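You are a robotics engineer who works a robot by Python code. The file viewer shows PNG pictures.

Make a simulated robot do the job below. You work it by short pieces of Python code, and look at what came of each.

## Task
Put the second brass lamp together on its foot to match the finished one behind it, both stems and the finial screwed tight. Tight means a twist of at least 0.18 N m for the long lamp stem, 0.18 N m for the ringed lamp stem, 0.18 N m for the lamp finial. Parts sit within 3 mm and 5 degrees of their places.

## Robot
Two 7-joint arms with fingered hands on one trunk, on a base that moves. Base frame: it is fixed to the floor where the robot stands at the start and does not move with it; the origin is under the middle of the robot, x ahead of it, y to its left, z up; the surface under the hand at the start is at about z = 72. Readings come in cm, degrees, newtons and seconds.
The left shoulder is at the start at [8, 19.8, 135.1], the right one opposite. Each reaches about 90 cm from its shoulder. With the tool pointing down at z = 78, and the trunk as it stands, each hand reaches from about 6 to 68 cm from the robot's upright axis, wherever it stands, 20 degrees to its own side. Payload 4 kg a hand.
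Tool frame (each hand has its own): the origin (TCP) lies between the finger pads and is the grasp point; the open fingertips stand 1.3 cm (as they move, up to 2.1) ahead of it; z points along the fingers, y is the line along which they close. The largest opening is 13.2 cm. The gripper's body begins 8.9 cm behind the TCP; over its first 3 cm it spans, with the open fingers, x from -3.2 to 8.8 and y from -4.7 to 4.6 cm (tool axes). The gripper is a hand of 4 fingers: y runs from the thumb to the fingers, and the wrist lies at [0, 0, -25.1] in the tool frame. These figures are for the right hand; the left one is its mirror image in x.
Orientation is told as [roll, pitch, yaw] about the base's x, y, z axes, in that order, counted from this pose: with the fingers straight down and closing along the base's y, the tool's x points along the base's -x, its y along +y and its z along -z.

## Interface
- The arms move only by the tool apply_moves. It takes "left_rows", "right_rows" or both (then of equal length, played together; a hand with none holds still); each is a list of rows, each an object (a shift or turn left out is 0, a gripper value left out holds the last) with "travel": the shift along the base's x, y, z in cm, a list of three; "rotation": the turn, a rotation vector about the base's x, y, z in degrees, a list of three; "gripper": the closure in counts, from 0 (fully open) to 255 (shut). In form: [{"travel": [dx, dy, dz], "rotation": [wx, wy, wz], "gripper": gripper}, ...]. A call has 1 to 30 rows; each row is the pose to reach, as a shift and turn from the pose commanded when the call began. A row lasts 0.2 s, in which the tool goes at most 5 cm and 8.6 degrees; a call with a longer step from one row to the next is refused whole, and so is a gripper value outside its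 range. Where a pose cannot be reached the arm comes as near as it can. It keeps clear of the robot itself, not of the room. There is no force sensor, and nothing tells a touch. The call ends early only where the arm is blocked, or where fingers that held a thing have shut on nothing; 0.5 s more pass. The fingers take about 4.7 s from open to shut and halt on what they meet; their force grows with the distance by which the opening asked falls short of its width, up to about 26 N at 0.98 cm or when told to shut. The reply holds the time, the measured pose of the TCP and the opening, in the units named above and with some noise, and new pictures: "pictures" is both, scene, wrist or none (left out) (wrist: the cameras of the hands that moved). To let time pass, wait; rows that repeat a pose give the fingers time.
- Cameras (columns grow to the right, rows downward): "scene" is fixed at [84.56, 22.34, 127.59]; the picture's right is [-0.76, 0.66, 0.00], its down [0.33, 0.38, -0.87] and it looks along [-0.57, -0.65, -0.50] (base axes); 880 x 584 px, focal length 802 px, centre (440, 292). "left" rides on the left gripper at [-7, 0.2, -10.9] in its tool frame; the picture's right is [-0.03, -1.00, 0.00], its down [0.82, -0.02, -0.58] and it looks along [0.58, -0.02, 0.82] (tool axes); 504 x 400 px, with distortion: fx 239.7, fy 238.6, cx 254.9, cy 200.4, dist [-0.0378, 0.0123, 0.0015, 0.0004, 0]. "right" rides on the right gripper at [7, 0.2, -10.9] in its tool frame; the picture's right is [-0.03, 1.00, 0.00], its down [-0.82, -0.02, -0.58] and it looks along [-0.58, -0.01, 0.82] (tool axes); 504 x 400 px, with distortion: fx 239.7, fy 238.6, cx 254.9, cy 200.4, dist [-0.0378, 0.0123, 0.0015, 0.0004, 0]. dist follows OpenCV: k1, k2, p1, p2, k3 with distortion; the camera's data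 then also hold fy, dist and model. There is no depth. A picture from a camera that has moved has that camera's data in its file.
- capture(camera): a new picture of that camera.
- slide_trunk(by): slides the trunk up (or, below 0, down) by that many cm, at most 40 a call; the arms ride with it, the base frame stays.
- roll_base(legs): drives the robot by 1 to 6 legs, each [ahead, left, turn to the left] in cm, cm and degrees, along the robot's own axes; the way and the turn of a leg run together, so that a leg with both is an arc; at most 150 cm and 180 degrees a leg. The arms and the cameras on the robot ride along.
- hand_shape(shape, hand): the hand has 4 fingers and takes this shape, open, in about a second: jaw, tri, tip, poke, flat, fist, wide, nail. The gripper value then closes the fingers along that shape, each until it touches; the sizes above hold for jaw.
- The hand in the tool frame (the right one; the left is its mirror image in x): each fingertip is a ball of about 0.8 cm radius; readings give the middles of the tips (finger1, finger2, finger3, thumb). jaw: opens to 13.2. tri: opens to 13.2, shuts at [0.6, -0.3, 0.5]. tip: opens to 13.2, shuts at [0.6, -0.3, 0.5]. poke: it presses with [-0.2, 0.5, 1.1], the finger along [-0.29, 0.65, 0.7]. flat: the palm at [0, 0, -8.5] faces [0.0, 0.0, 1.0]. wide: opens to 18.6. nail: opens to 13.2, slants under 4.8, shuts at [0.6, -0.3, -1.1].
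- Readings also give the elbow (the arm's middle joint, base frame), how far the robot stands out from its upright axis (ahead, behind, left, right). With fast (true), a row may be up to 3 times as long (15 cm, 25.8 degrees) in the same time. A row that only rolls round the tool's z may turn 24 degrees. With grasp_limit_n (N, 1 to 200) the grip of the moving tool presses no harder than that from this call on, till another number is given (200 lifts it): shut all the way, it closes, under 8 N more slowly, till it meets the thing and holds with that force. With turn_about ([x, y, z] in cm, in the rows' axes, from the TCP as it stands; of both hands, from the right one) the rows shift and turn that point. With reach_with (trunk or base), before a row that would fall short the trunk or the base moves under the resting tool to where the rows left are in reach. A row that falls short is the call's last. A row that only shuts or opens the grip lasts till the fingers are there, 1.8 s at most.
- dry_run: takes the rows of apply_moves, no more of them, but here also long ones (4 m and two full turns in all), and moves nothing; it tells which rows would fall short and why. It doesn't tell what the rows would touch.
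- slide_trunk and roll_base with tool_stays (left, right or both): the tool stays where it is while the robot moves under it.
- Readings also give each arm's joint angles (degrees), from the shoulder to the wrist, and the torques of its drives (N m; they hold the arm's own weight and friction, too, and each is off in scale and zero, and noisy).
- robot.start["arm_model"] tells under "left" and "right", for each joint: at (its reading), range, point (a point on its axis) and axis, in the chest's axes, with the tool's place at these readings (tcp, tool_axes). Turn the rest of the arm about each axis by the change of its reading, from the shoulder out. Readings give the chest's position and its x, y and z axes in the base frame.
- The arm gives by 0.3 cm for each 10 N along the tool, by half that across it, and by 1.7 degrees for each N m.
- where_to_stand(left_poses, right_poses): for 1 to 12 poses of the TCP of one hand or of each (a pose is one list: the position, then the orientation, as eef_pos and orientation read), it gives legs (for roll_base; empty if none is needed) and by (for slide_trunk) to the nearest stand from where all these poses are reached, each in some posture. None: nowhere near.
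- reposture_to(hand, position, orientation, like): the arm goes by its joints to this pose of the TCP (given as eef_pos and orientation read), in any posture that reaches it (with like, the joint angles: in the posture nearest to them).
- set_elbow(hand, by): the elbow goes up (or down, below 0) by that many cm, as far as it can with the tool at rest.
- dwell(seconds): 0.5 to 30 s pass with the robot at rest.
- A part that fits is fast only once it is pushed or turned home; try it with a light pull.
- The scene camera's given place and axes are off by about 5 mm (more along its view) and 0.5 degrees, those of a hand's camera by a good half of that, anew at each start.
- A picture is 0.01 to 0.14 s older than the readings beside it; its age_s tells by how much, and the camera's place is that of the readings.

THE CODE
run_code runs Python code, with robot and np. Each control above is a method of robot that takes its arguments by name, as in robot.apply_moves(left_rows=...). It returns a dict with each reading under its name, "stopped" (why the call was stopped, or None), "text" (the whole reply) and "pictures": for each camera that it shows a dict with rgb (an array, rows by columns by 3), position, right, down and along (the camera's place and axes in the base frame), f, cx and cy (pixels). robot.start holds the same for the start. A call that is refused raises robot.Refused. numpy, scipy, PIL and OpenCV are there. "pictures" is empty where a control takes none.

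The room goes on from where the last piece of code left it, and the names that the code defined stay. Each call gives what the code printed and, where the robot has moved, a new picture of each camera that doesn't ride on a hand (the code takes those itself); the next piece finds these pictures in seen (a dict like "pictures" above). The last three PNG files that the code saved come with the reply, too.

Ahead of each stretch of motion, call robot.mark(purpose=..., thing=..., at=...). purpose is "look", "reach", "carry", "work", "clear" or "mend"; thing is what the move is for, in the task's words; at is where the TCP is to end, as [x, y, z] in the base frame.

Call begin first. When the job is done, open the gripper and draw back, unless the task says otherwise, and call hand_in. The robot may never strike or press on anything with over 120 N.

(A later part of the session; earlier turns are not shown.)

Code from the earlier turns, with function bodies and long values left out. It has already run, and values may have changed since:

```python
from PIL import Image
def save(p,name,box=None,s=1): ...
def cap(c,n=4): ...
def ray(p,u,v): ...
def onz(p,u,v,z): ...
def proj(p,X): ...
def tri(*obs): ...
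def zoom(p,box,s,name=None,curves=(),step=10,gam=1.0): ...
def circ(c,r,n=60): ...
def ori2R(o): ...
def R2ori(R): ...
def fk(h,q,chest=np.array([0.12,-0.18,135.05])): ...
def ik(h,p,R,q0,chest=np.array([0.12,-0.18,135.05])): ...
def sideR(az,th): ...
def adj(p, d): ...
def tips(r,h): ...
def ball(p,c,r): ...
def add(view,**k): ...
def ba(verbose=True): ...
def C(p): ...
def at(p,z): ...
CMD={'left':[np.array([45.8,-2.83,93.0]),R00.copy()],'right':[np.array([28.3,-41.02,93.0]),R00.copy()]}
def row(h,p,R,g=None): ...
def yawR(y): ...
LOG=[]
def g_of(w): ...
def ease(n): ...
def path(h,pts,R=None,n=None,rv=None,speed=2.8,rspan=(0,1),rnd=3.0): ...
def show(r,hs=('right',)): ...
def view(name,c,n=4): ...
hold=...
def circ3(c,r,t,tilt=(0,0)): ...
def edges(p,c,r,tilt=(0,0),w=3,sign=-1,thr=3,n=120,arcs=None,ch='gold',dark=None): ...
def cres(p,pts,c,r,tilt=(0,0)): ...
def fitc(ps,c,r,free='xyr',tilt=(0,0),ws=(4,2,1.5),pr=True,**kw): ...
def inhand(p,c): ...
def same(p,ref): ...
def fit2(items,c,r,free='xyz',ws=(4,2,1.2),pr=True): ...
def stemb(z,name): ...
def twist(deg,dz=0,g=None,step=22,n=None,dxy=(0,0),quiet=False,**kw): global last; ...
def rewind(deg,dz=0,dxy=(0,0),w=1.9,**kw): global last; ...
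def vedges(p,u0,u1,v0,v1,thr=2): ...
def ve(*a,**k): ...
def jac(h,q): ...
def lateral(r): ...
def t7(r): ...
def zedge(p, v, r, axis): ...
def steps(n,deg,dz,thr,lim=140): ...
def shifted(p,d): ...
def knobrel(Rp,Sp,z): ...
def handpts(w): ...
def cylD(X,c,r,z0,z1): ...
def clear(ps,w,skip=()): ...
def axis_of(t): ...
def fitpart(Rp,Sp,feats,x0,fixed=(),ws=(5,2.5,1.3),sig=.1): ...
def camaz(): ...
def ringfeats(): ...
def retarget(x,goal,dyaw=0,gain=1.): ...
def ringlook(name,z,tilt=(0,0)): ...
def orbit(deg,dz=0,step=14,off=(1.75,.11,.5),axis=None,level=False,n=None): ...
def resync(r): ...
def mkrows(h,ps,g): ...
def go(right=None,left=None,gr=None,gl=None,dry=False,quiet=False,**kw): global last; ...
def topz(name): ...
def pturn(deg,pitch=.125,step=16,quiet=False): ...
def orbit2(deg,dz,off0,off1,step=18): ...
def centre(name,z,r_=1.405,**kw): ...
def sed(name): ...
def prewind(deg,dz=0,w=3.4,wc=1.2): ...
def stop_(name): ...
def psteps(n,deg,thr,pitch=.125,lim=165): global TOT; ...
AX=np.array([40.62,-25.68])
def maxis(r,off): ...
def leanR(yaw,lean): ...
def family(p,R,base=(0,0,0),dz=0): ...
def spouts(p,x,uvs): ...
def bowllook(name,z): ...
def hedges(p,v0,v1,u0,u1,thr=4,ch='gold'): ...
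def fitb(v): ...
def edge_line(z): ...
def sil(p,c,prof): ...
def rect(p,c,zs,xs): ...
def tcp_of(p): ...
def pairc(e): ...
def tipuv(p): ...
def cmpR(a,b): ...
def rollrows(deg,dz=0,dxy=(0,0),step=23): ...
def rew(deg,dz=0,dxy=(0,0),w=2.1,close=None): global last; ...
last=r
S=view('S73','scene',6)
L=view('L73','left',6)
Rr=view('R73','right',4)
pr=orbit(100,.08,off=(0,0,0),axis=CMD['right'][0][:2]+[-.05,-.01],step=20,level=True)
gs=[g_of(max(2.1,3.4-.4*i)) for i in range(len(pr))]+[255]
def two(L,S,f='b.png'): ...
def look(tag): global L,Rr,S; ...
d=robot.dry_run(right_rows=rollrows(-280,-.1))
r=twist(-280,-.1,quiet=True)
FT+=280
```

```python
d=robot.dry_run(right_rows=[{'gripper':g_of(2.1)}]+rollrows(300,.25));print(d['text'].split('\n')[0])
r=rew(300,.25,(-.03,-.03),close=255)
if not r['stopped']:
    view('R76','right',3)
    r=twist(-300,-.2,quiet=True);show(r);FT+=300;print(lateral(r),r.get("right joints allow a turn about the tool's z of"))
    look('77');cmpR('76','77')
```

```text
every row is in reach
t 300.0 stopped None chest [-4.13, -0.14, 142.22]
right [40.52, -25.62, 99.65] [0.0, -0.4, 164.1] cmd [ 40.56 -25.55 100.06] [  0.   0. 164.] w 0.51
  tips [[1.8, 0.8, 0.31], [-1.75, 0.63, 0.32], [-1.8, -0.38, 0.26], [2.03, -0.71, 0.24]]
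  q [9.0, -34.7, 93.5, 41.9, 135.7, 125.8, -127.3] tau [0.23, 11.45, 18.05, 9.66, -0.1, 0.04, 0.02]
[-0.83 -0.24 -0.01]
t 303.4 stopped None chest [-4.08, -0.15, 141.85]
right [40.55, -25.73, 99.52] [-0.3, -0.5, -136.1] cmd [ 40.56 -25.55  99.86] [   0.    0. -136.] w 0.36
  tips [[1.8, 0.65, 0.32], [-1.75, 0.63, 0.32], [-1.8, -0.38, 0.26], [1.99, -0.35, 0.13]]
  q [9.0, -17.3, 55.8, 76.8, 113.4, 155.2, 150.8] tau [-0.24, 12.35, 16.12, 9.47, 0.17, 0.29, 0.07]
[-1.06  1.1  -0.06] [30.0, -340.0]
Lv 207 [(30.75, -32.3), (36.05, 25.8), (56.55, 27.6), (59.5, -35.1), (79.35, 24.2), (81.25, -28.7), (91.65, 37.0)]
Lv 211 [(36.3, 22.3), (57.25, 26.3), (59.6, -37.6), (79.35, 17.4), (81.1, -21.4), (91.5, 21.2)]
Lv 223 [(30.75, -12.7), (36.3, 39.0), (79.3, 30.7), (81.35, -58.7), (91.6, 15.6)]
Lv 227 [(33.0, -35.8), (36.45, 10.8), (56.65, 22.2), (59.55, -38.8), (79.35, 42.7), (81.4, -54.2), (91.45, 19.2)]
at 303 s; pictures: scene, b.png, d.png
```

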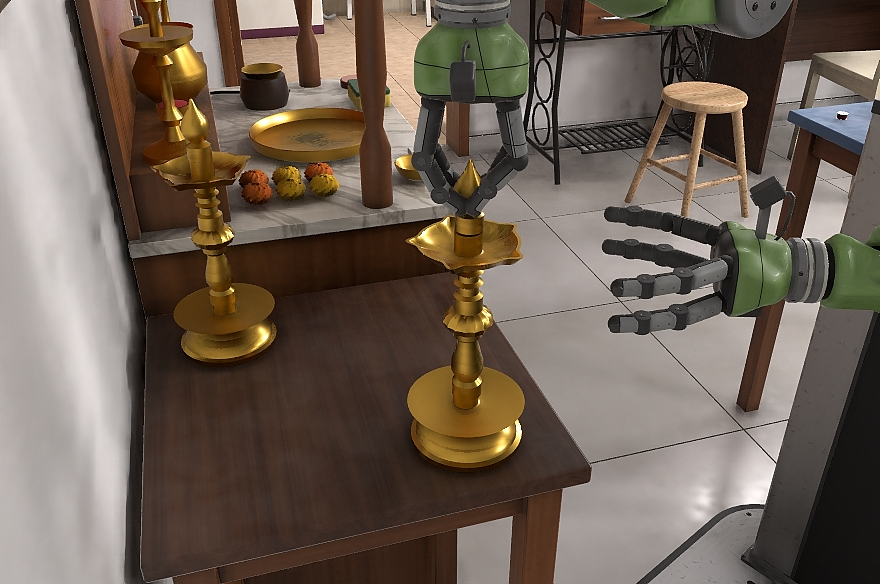

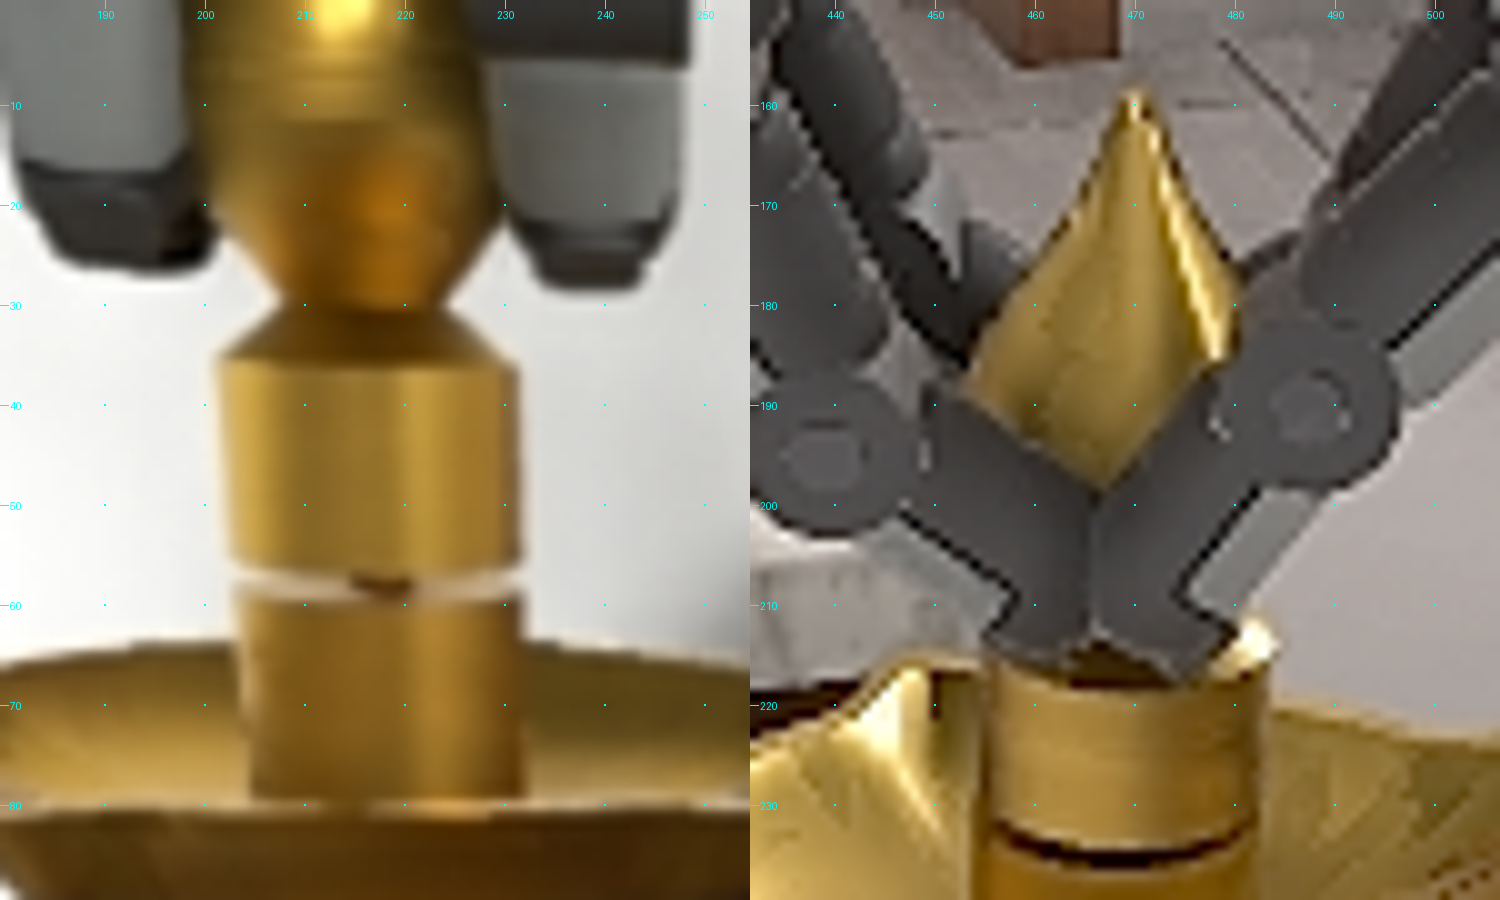

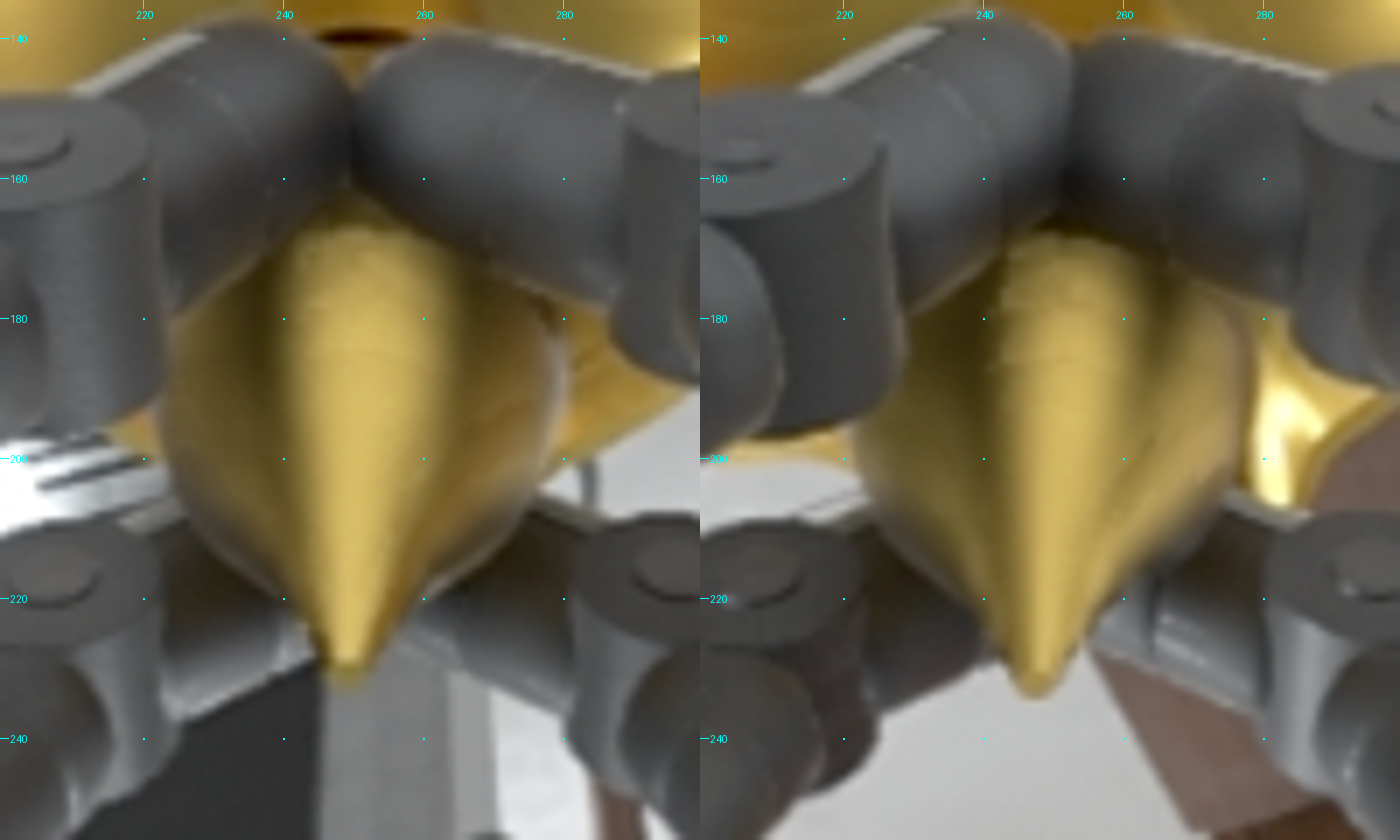

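```python
d=robot.dry_run(right_rows=[{'gripper':g_of(2.1)}]+rollrows(285,.2));print(d['text'].split('\n')[0])
r=rew(285,.2,(-.02,-.02),close=255)
if not r['stopped']:
    view('R78','right',3)
    r=twist(-285,-.33,quiet=True);show(r);FT+=285;print(lateral(r),r.get("right joints allow a turn about the tool's z of"))
    look('79');cmpR('78','79')
```

```text
every row is in reach
t 309.1 stopped None chest [-4.1, -0.15, 141.86]
right [40.4, -25.63, 99.74] [0.1, -0.4, 148.9] cmd [ 40.54 -25.57 100.06] [  0.   0. 149.] w 0.59
  tips [[1.84, 0.9, 0.46], [-1.84, 0.44, 0.35], [-1.81, -0.47, 0.37], [2.03, -0.79, 0.33]]
  q [9.1, -32.0, 86.4, 50.1, 131.7, 132.2, -116.4] tau [0.09, 10.32, 16.18, 9.03, 0.05, 0.19, 0.01]
[-1.25  0.4  -0.  ]
t 312.6 stopped None chest [-4.24, -0.09, 142.72]
right [40.55, -25.69, 99.59] [-0.5, -0.5, -135.9] cmd [ 40.54 -25.57  99.73] [   0.    0. -136.] w 0.34
  tips [[1.79, 0.84, 0.4], [-1.84, 0.44, 0.35], [-1.81, -0.47, 0.37], [1.99, -0.56, 0.21]]
  q [9.0, -10.8, 43.0, 85.6, 104.7, 164.9, 141.9] tau [-0.17, 10.48, 14.08, 8.22, 0.44, 0.42, -0.05]
[-2.03  2.01  0.06] [30.0, -340.0]
Lv 207 [(30.45, 13.1), (31.95, -37.0), (37.4, 21.8), (79.5, 27.4), (81.55, -33.7), (92.55, 31.2)]
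Lv 211 [(37.5, 21.5), (58.45, -10.3), (79.6, 17.6), (81.6, -28.4), (91.65, 10.7)]
Lv 223 [(37.55, 40.0), (58.4, -34.5), (60.45, 29.2), (79.55, 11.0), (81.55, -49.7), (92.35, 10.4)]
Lv 227 [(34.45, -31.2), (79.55, 17.1), (81.55, -42.4), (91.65, 11.6)]
at 313 s; pictures: scene, b.png, d.png
```

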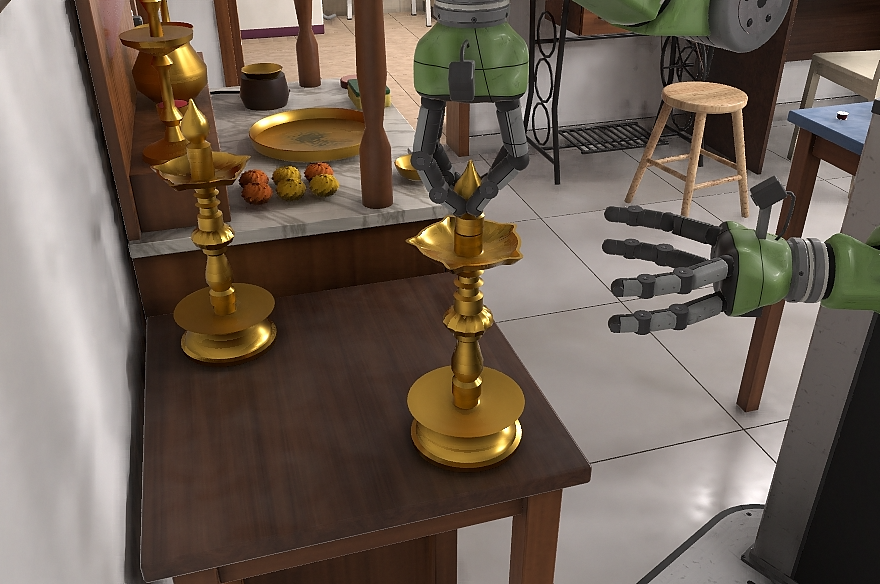

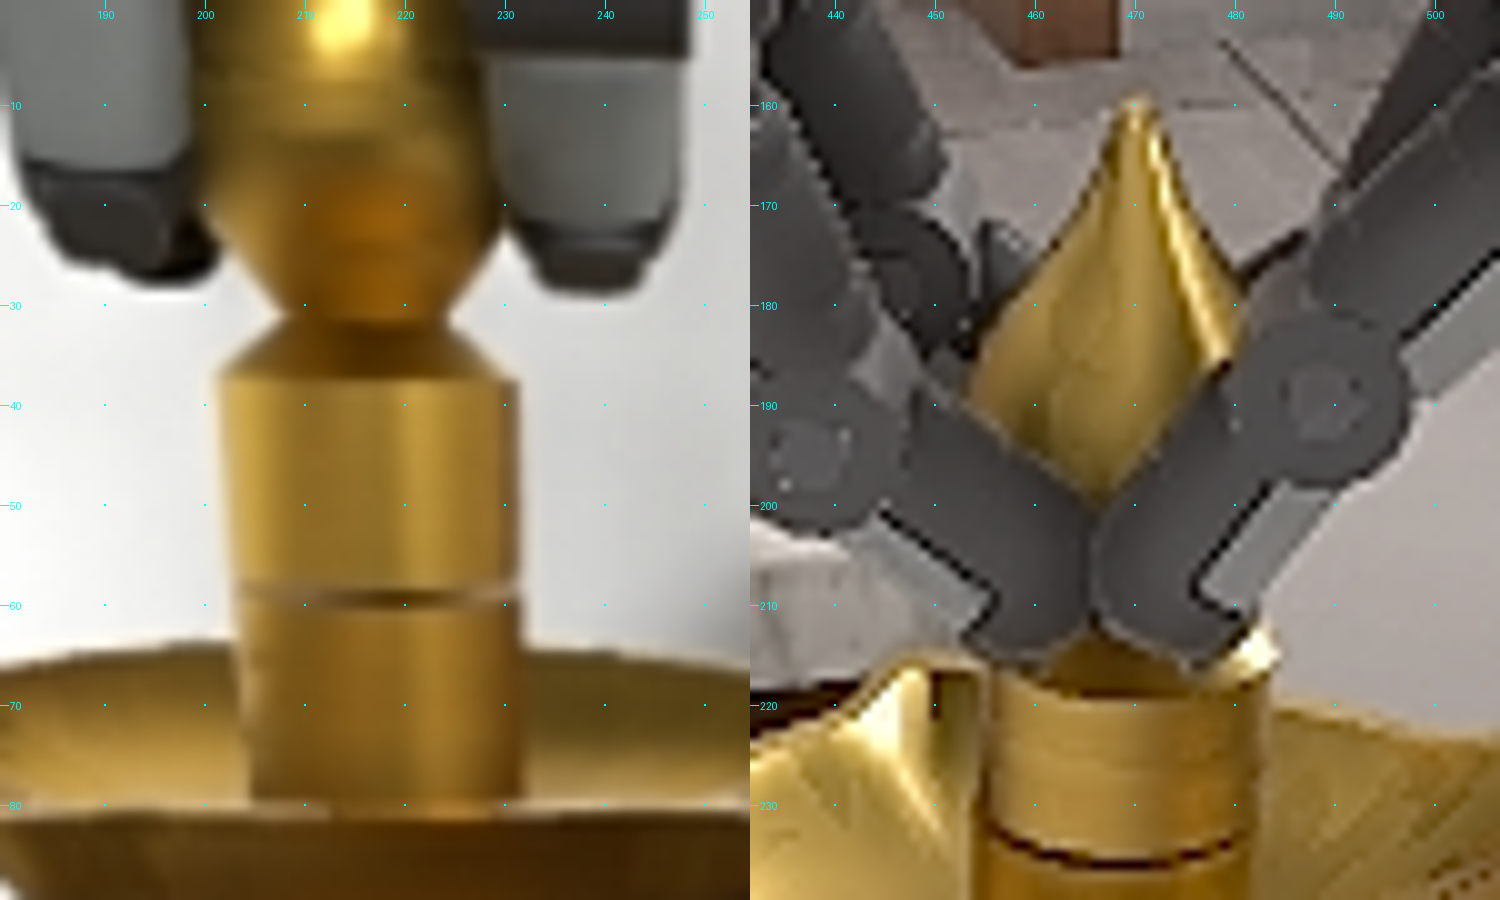

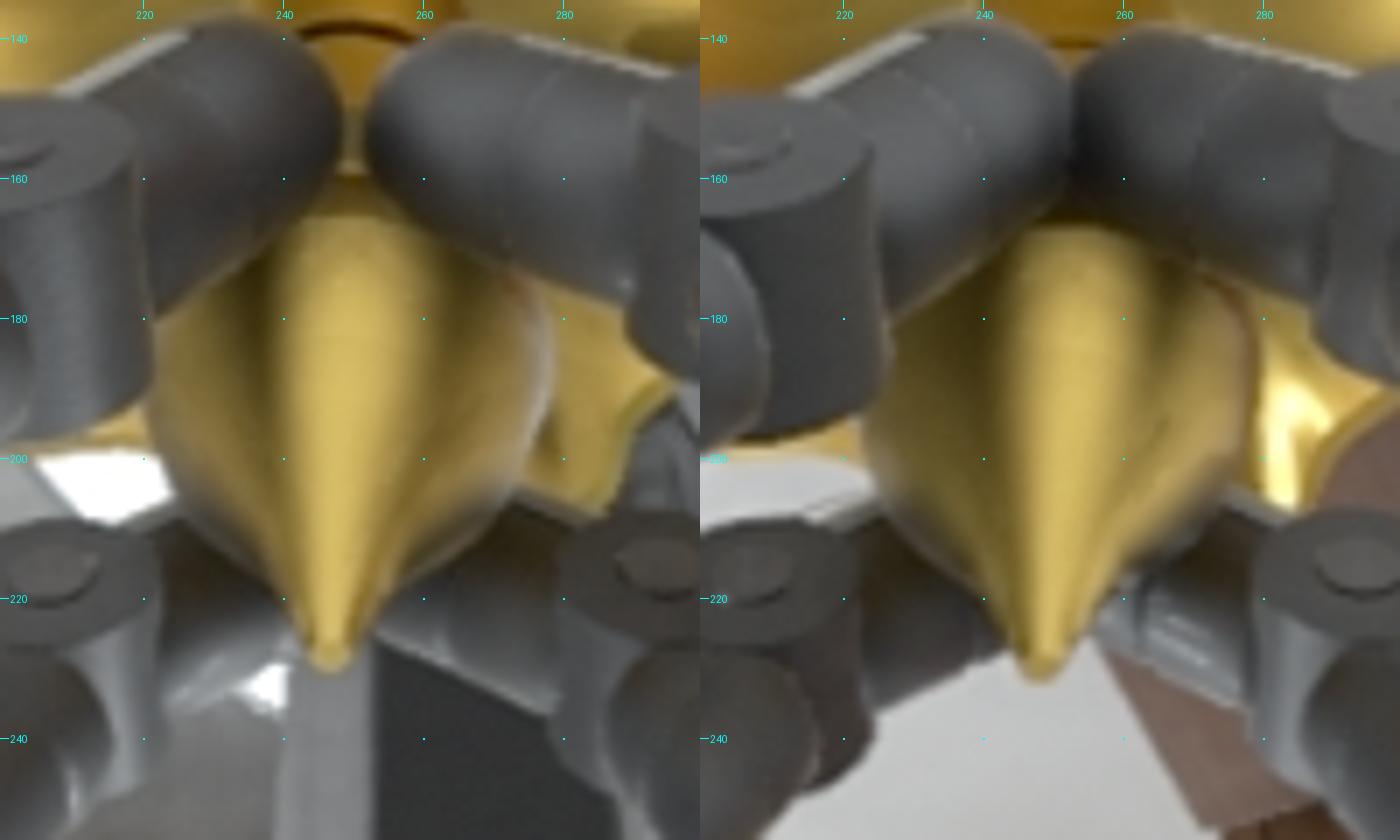

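```python
d=robot.dry_run(right_rows=[{'gripper':g_of(2.1)}]+rollrows(255,.2));print(d['text'].split('\n')[0])
r=rew(255,.2,(0,-.02),close=255)
if not r['stopped']:
    view('R80','right',3)
    r=twist(-230,-.36,quiet=True);show(r);FT+=230;print(lateral(r),r.get("right joints allow a turn about the tool's z of"))
    look('81');cmpR('80','81')
```

```text
every row is in reach
t 317.9 stopped None chest [-4.2, -0.13, 142.59]
right [40.47, -25.73, 99.42] [0.0, -0.1, 119.0] cmd [ 40.54 -25.59  99.93] [  0.   0. 119.] w 0.52
  tips [[1.79, 0.46, 0.31], [-1.82, 0.41, 0.38], [-1.76, -0.59, 0.35], [1.85, -0.76, 0.28]]
  q [9.1, -31.9, 84.5, 51.0, 132.8, 130.4, -85.3] tau [0.03, 11.44, 18.25, 10.91, 0.39, -0.09, 0.01]
[ 2.15  1.09 -0.  ]
t 320.7 stopped None chest [-4.05, -0.2, 142.8]
right [40.73, -25.81, 99.24] [0.0, -0.2, -111.4] cmd [ 40.54 -25.59  99.57] [   0.    0. -111.] w 0.52
  tips [[1.77, 0.33, 0.4], [-1.81, 0.4, 0.4], [-1.76, -0.59, 0.35], [1.85, -0.76, 0.28]]
  q [8.9, -12.1, 44.2, 84.8, 110.0, 159.0, 122.7] tau [-0.13, 11.1, 14.13, 8.82, 0.01, 0.33, -0.01]
[-4.5   0.84  0.02] [50.0, -320.0]
Lv 207 [(30.65, 23.9), (32.65, -35.5), (37.65, 18.2), (58.35, -16.4), (79.3, 22.7), (81.15, -28.0), (91.6, 36.8)]
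Lv 211 [(37.7, 27.7), (58.35, -28.2), (59.8, 15.3), (79.35, 18.8), (81.0, -21.9), (91.5, 22.3)]
Lv 223 [(38.35, 41.7), (58.35, -34.0), (59.85, 22.2), (79.4, 44.2), (81.45, -67.0), (91.55, 16.2)]
Lv 227 [(34.45, -52.8), (38.2, 27.4), (58.35, -32.1), (59.75, 21.6), (79.3, 42.2), (80.8, -55.8), (91.45, 18.8)]
at 321 s; pictures: scene, b.png, d.png
```

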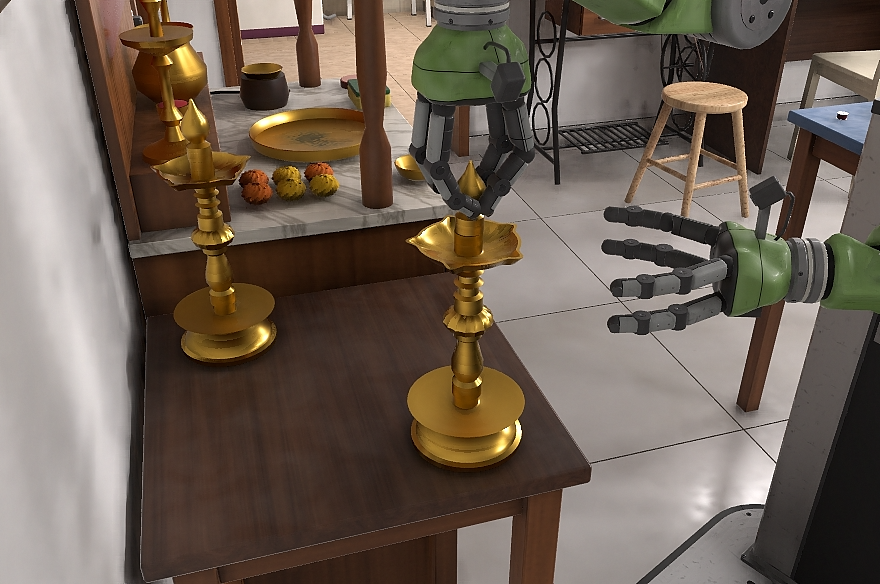

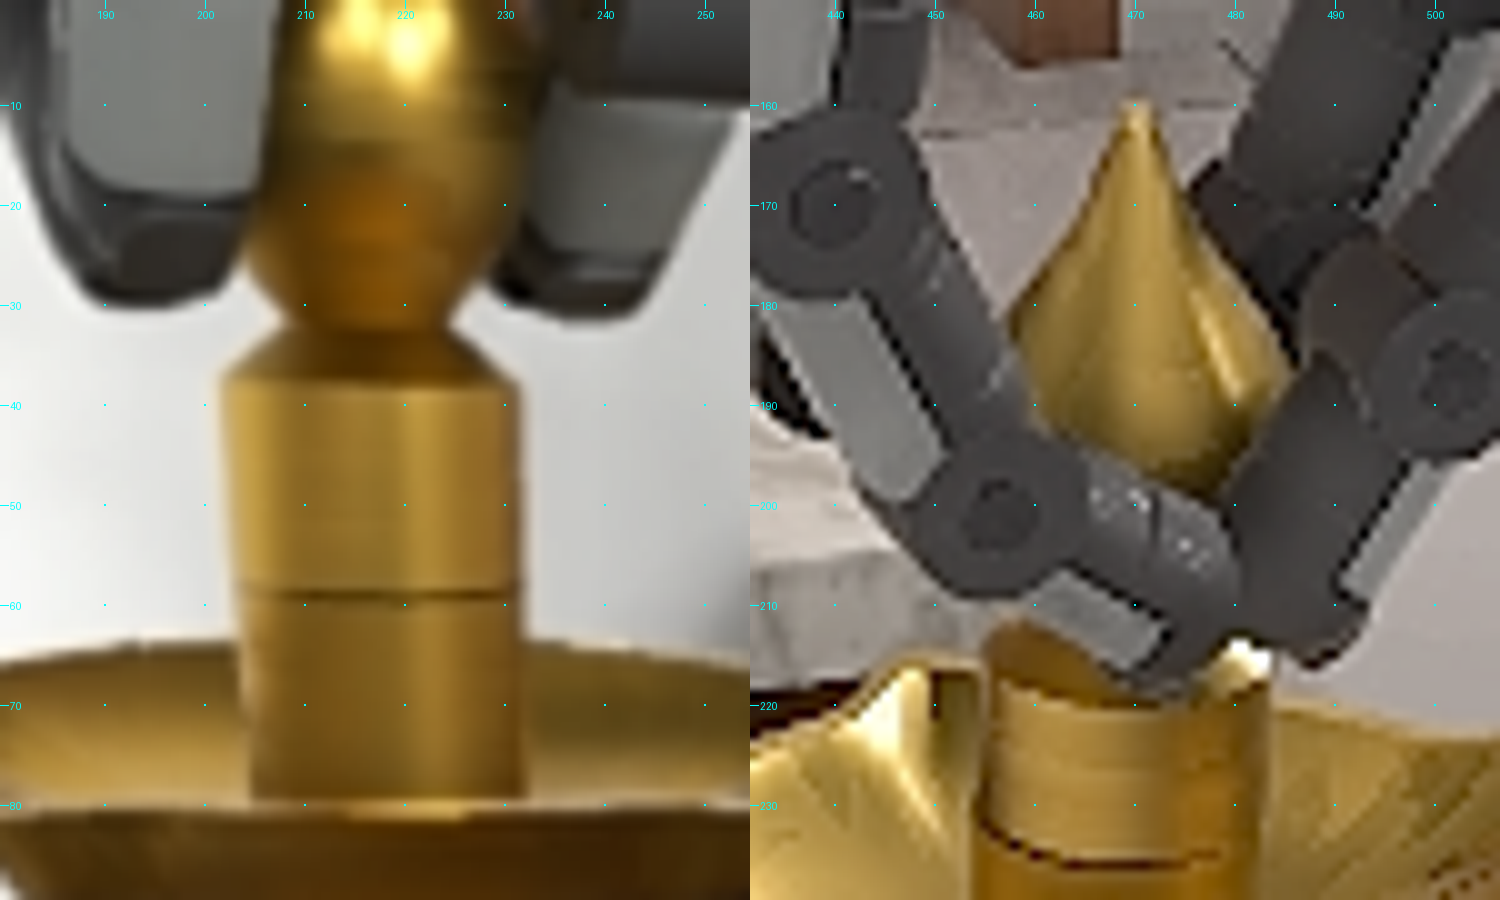

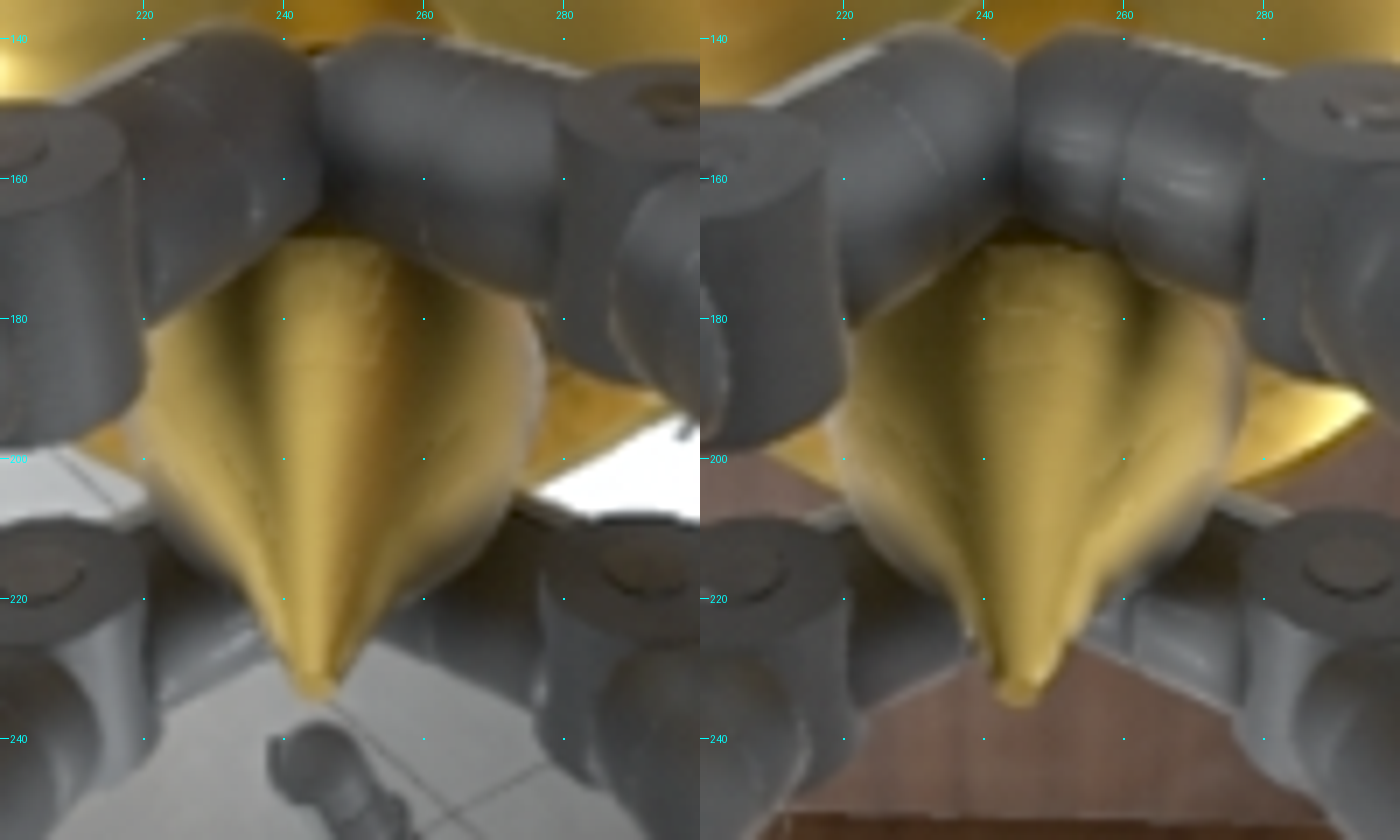

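```python
d=robot.dry_run(right_rows=[{'gripper':g_of(2.1)}]+rollrows(245,.5));print(d['text'].split('\n')[0])
r=rew(245,.5,(0.02,-.04),close=255)
if not r['stopped']:
    view('R82','right',3)
    pull=(r['right_joint torques'][3]-6.9)/.29;dz=-.03-np.clip(pull*.04+.06,0,.55);print('pull',pull,dz)
    r=twist(-95,dz,quiet=True);show(r);FT+=95;print(lateral(r),r.get("right joints allow a turn about the tool's z of"))
    look('83');cmpR('82','83')
```

```text
every row is in reach
t 326.0 stopped None chest [-4.43, -0.05, 142.64]
right [40.54, -25.64, 100.18] [-0.2, 0.1, 134.0] cmd [ 40.56 -25.63 100.07] [  0.   0. 134.] w 0.76
  tips [[1.79, 0.76, 0.26], [-1.79, 0.37, 0.32], [-1.76, -0.59, 0.35], [2.02, -0.38, 0.07]]
  q [9.2, -31.8, 85.1, 51.0, 132.3, 131.2, -100.9] tau [-0.03, 7.19, 12.62, 6.15, 0.12, -0.11, -0.09]
[0.66 0.26 0.1 ]
pull -2.586206896551724 -0.03
t 327.6 stopped None chest [-4.22, 0.06, 142.67]
right [40.57, -25.49, 100.15] [-0.3, -0.3, 39.4] cmd [ 40.56 -25.63 100.04] [ 0.  0. 39.] w 0.73
  tips [[1.76, 0.59, 0.2], [-1.79, 0.37, 0.32], [-1.76, -0.59, 0.35], [2.02, -0.38, 0.07]]
  q [9.0, -24.4, 68.5, 66.8, 123.8, 143.0, -14.5] tau [0.83, 6.76, 10.37, 5.44, -0.99, -0.38, 0.0]
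[-3.51 -3.36  0.01] [200.0, -170.0]
Lv 207 [(30.85, 28.3), (34.45, -33.2), (79.65, 17.6), (81.65, -33.8), (92.45, 42.8)]
Lv 211 [(59.35, -19.3), (60.75, 12.9), (81.7, -17.0), (92.65, 17.6)]
Lv 223 [(39.5, 37.0), (80.2, 29.7), (81.7, -65.0)]
Lv 227 [(31.0, 30.2), (35.1, -25.2), (59.4, -21.3), (80.1, 24.5), (81.65, -53.5), (92.35, 11.7)]
at 328 s; pictures: scene, b.png, d.png
```

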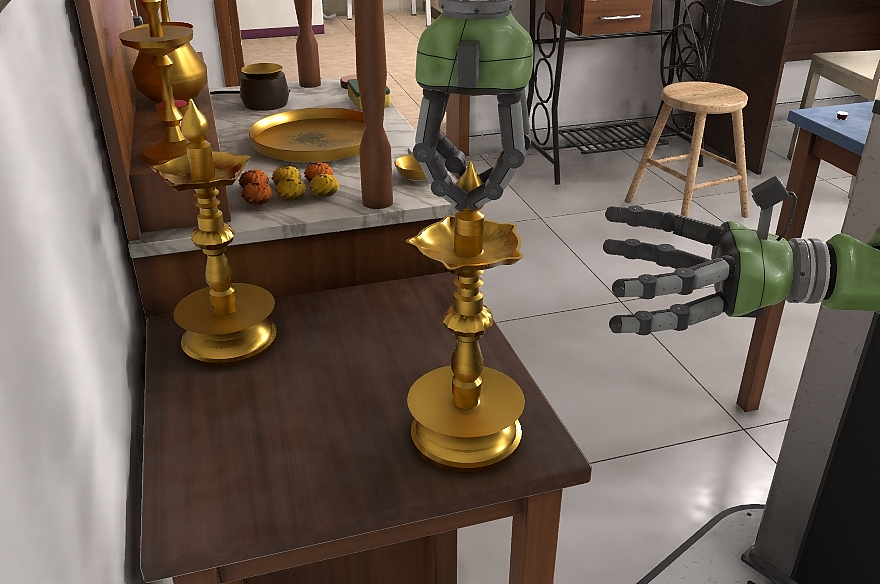

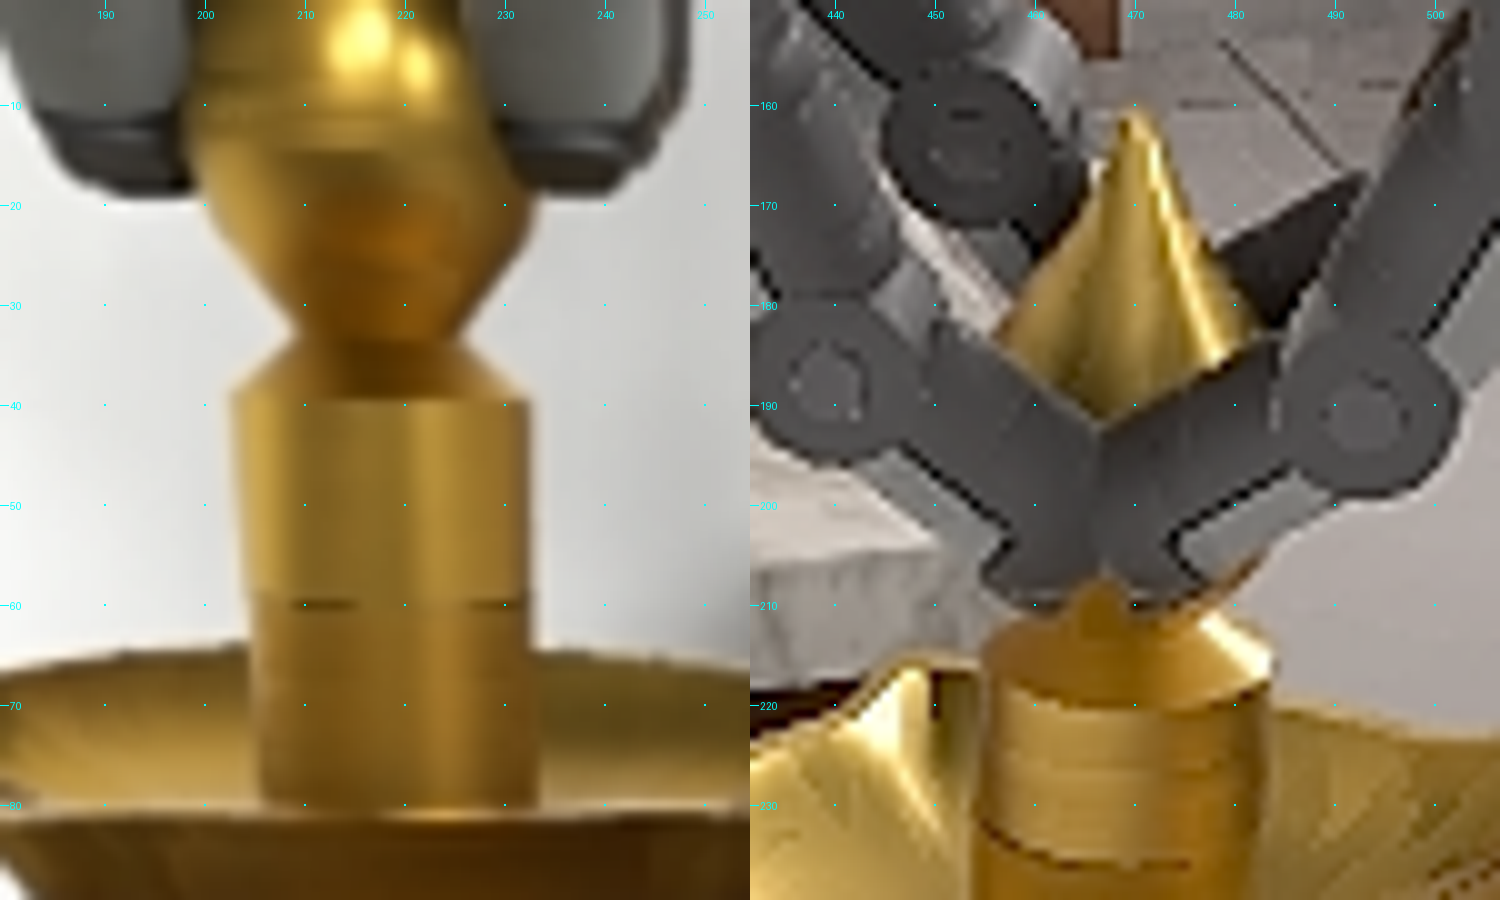

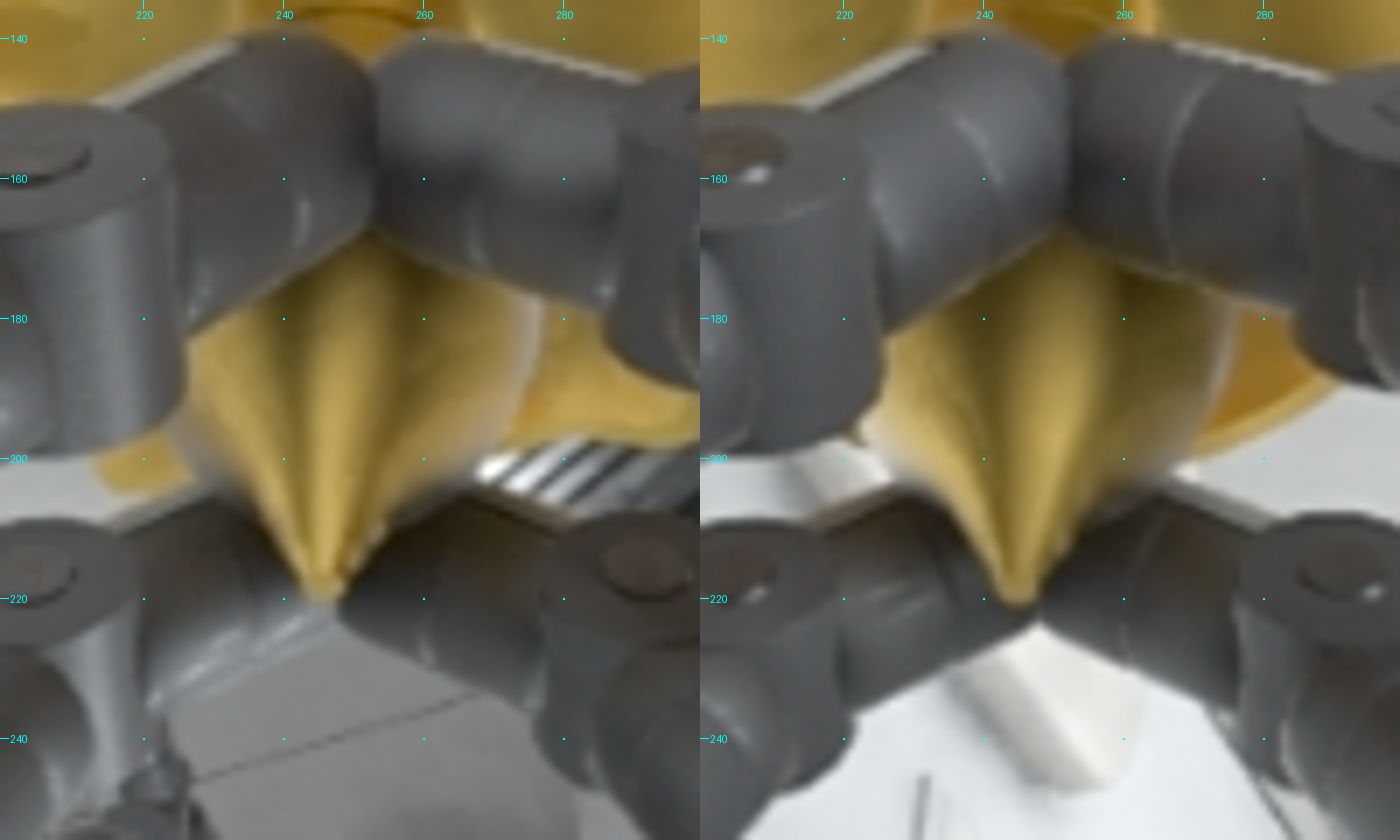

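```python
def st_(deg,dz=0,dxy=(0,0)):
    global FT
    r=twist(deg,dz,dxy=dxy,quiet=True);FT-=deg
    print(r['time_s'],r['right_eef_pos'],r['right_orientation'],R2ori(CMD['right'][1])[2].round(1),r['right_joint torques'],r['right_fingertips'],'q6,7',r['right_joint angles'][5:]);return r
for i,(deg,dz,dxy) in enumerate([(-20,-.1,(.03,.06)),(-18,-.06,(0,0)),(-16,-.005,(0,0)),(-16,-.005,(0,0)),(-16,-.005,(0,0)),(-16,-.005,(0,0))]):
    r=st_(deg,dz,dxy)
    if abs(t7(r))>.13 or r['stopped']: break
print(lateral(r),FT)
look('84');cmpR('83','84')
```

```text
328.2 [40.49, -25.49, 100.18] [-0.5, -0.2, 19.2] 19.0 [1.1, 6.47, 9.29, 4.79, -0.73, -0.4, 0.03] [[1.76, 0.59, 0.2], [-1.79, 0.37, 0.32], [-1.76, -0.59, 0.35], [2.02, -0.38, 0.07]] q6,7 [146.0, 3.5]
328.7 [40.53, -25.51, 100.17] [-0.2, -0.3, 1.2] 1.0 [1.14, 5.42, 8.14, 4.34, -0.2, 0.18, 0.02] [[1.76, 0.59, 0.2], [-1.79, 0.37, 0.32], [-1.76, -0.59, 0.35], [2.02, -0.38, 0.07]] q6,7 [148.5, 19.3]
329.3 [40.7, -25.53, 100.14] [0.0, -0.5, -14.8] -15.0 [0.53, 5.21, 7.72, 3.96, -0.31, 0.05, 0.09] [[1.76, 0.59, 0.2], [-1.79, 0.37, 0.32], [-1.76, -0.59, 0.35], [2.02, -0.38, 0.07]] q6,7 [150.9, 33.3]
330.1 [40.71, -25.58, 100.14] [0.0, -0.4, -30.9] -31.0 [0.51, 3.8, 7.32, 3.38, -0.07, 0.45, 0.02] [[1.76, 0.59, 0.2], [-1.79, 0.37, 0.32], [-1.76, -0.59, 0.35], [2.02, -0.38, 0.07]] q6,7 [153.7, 47.0]
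330.6 [40.74, -25.81, 100.18] [0.1, 0.0, -46.9] -47.0 [-0.77, 4.69, 7.44, 3.88, 0.35, 0.71, 0.08] [[1.76, 0.59, 0.2], [-1.79, 0.37, 0.32], [-1.76, -0.59, 0.35], [2.02, -0.38, 0.07]] q6,7 [153.7, 62.9]
331.2 [40.75, -25.86, 100.18] [0.1, -0.1, -62.6] -63.0 [-0.25, 5.16, 7.58, 3.86, 0.38, 0.63, 0.0] [[1.76, 0.59, 0.2], [-1.79, 0.37, 0.32], [-1.76, -0.59, 0.35], [2.02, -0.38, 0.07]] q6,7 [156.3, 76.3]
[-3.88  2.2   0.01] 1412
Lv 207 [(31.6, 30.1), (34.05, -25.6), (59.6, -12.6), (79.75, 19.4), (81.65, -26.9), (92.5, 33.6)]
Lv 211 [(39.5, 21.1), (60.45, -10.8), (81.7, -16.5), (92.35, 14.6)]
Lv 223 [(32.65, 13.7), (39.7, 24.9), (80.05, 13.2), (81.65, -52.6), (92.4, 10.4)]
Lv 227 [(36.3, -28.2), (60.2, -10.9), (81.6, -29.4), (92.4, 12.0)]
at 331 s; pictures: scene, b.png, d.png
```

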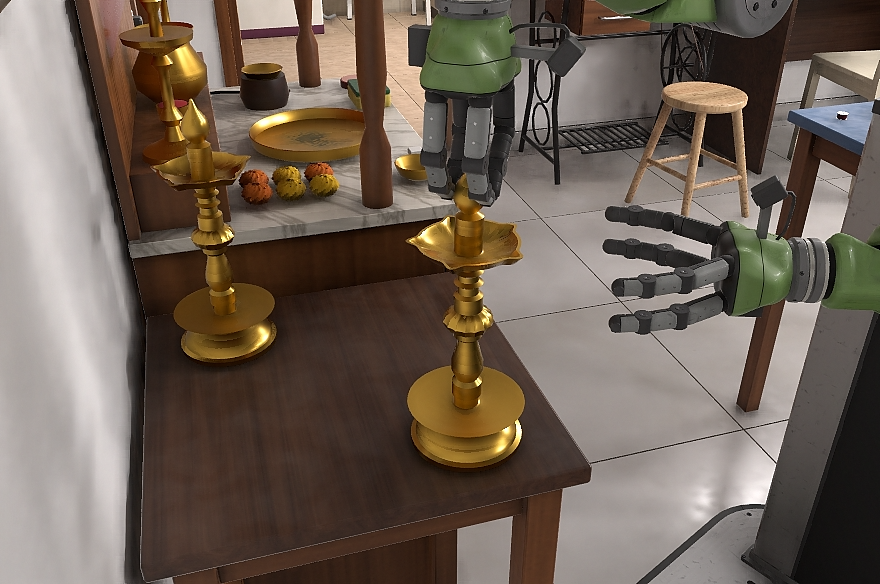

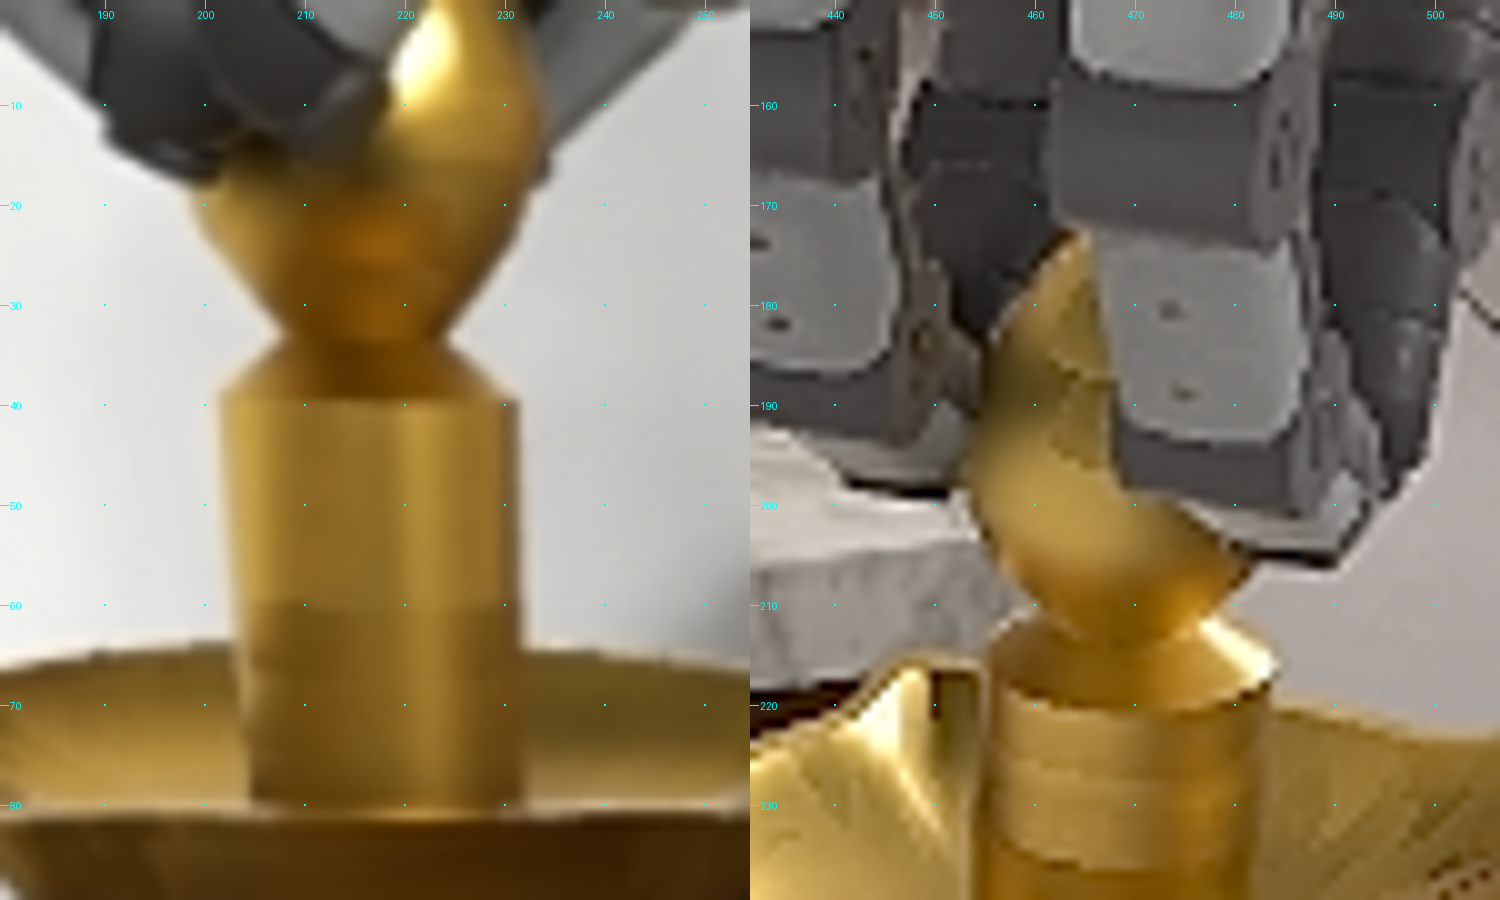

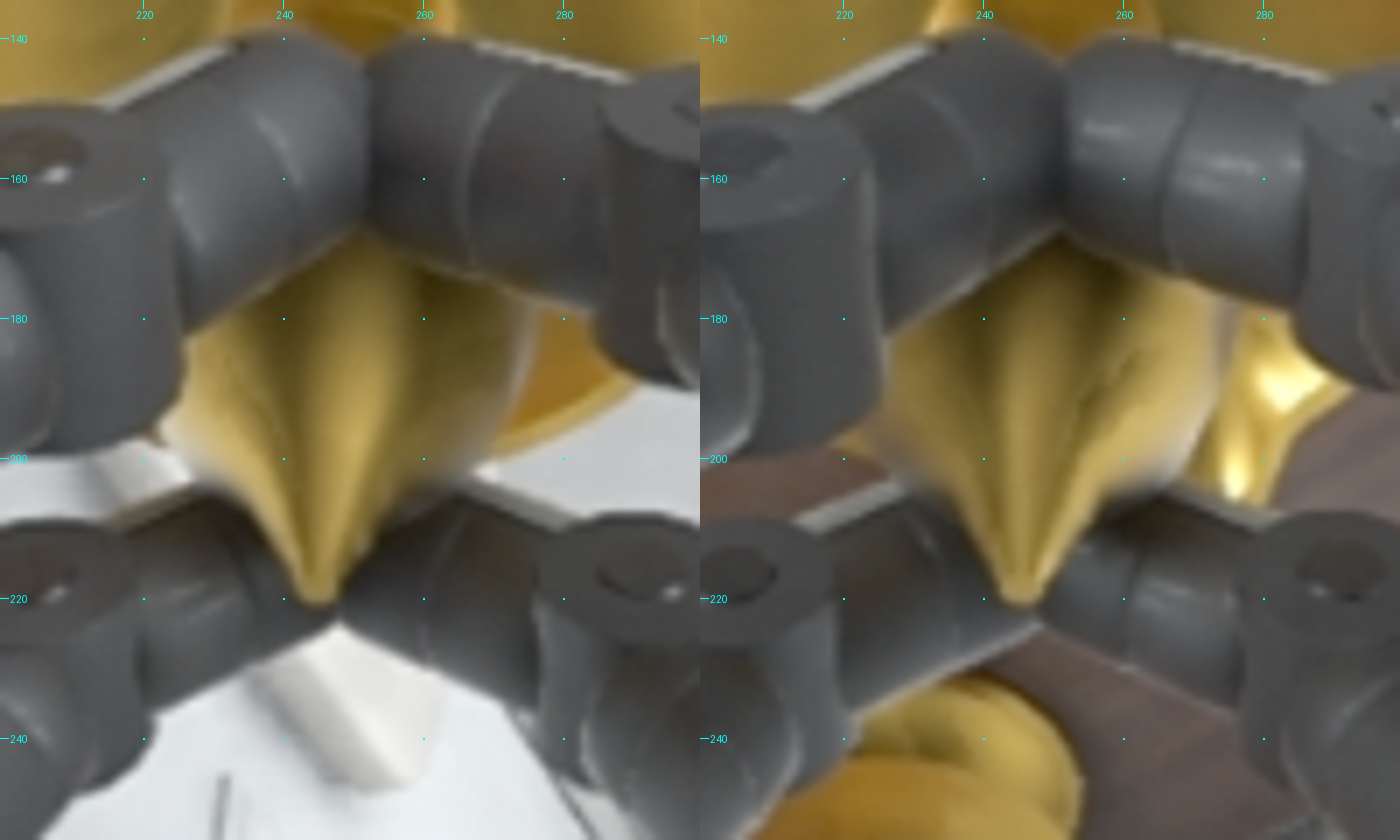

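```python
for i in range(4):
    r=st_(-14,-.004,(.02,-.03) if i<2 else (0,0))
    if abs(t7(r))>.14 or r['stopped'] or r['right_joint angles'][5]>162.5: break
print(lateral(r),FT)
look('85');cmpR('84','85')
```

```text
332.1 [40.79, -25.81, 100.13] [-0.2, -0.1, -76.9] -77.0 [-1.09, 6.19, 8.18, 4.73, 0.69, 0.7, 0.05] [[1.76, 0.59, 0.2], [-1.79, 0.37, 0.32], [-1.76, -0.59, 0.35], [2.02, -0.38, 0.07]] q6,7 [159.5, 87.8]
332.6 [40.76, -25.84, 100.13] [0.1, -0.5, -90.8] -91.0 [-0.84, 5.28, 7.56, 4.27, 0.84, 0.8, 0.06] [[1.76, 0.59, 0.2], [-1.79, 0.37, 0.32], [-1.76, -0.59, 0.35], [2.02, -0.38, 0.07]] q6,7 [157.8, 103.1]
333.3 [40.68, -25.82, 100.18] [0.2, -0.3, -105.1] -105.0 [-0.51, 5.95, 7.77, 4.53, 0.73, 0.77, 0.08] [[1.76, 0.59, 0.2], [-1.79, 0.37, 0.32], [-1.76, -0.59, 0.35], [2.02, -0.38, 0.07]] q6,7 [154.6, 120.3]
333.8 [40.63, -25.83, 100.17] [0.1, -0.3, -118.6] -119.0 [-1.42, 5.8, 7.83, 3.85, 0.86, 0.68, 0.07] [[1.76, 0.59, 0.2], [-1.79, 0.37, 0.32], [-1.76, -0.59, 0.35], [2.02, -0.38, 0.07]] q6,7 [154.2, 134.2]
[ 1.77  3.73 -0.06] 1468
Lv 207 [(32.55, 18.8), (34.6, -19.2), (60.5, -15.1), (80.2, 24.3), (81.75, -32.7), (92.6, 38.2)]
Lv 211 [(40.3, 16.0), (80.25, 10.5), (81.65, -23.1), (92.35, 18.1)]
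Lv 223 [(33.15, 30.7), (34.85, -19.5), (40.4, 19.2), (80.2, 23.5), (81.65, -67.1)]
Lv 227 [(37.4, -20.2), (80.25, 37.6), (81.7, -61.5), (92.25, 13.6)]
at 334 s; pictures: scene, b.png, d.png
```

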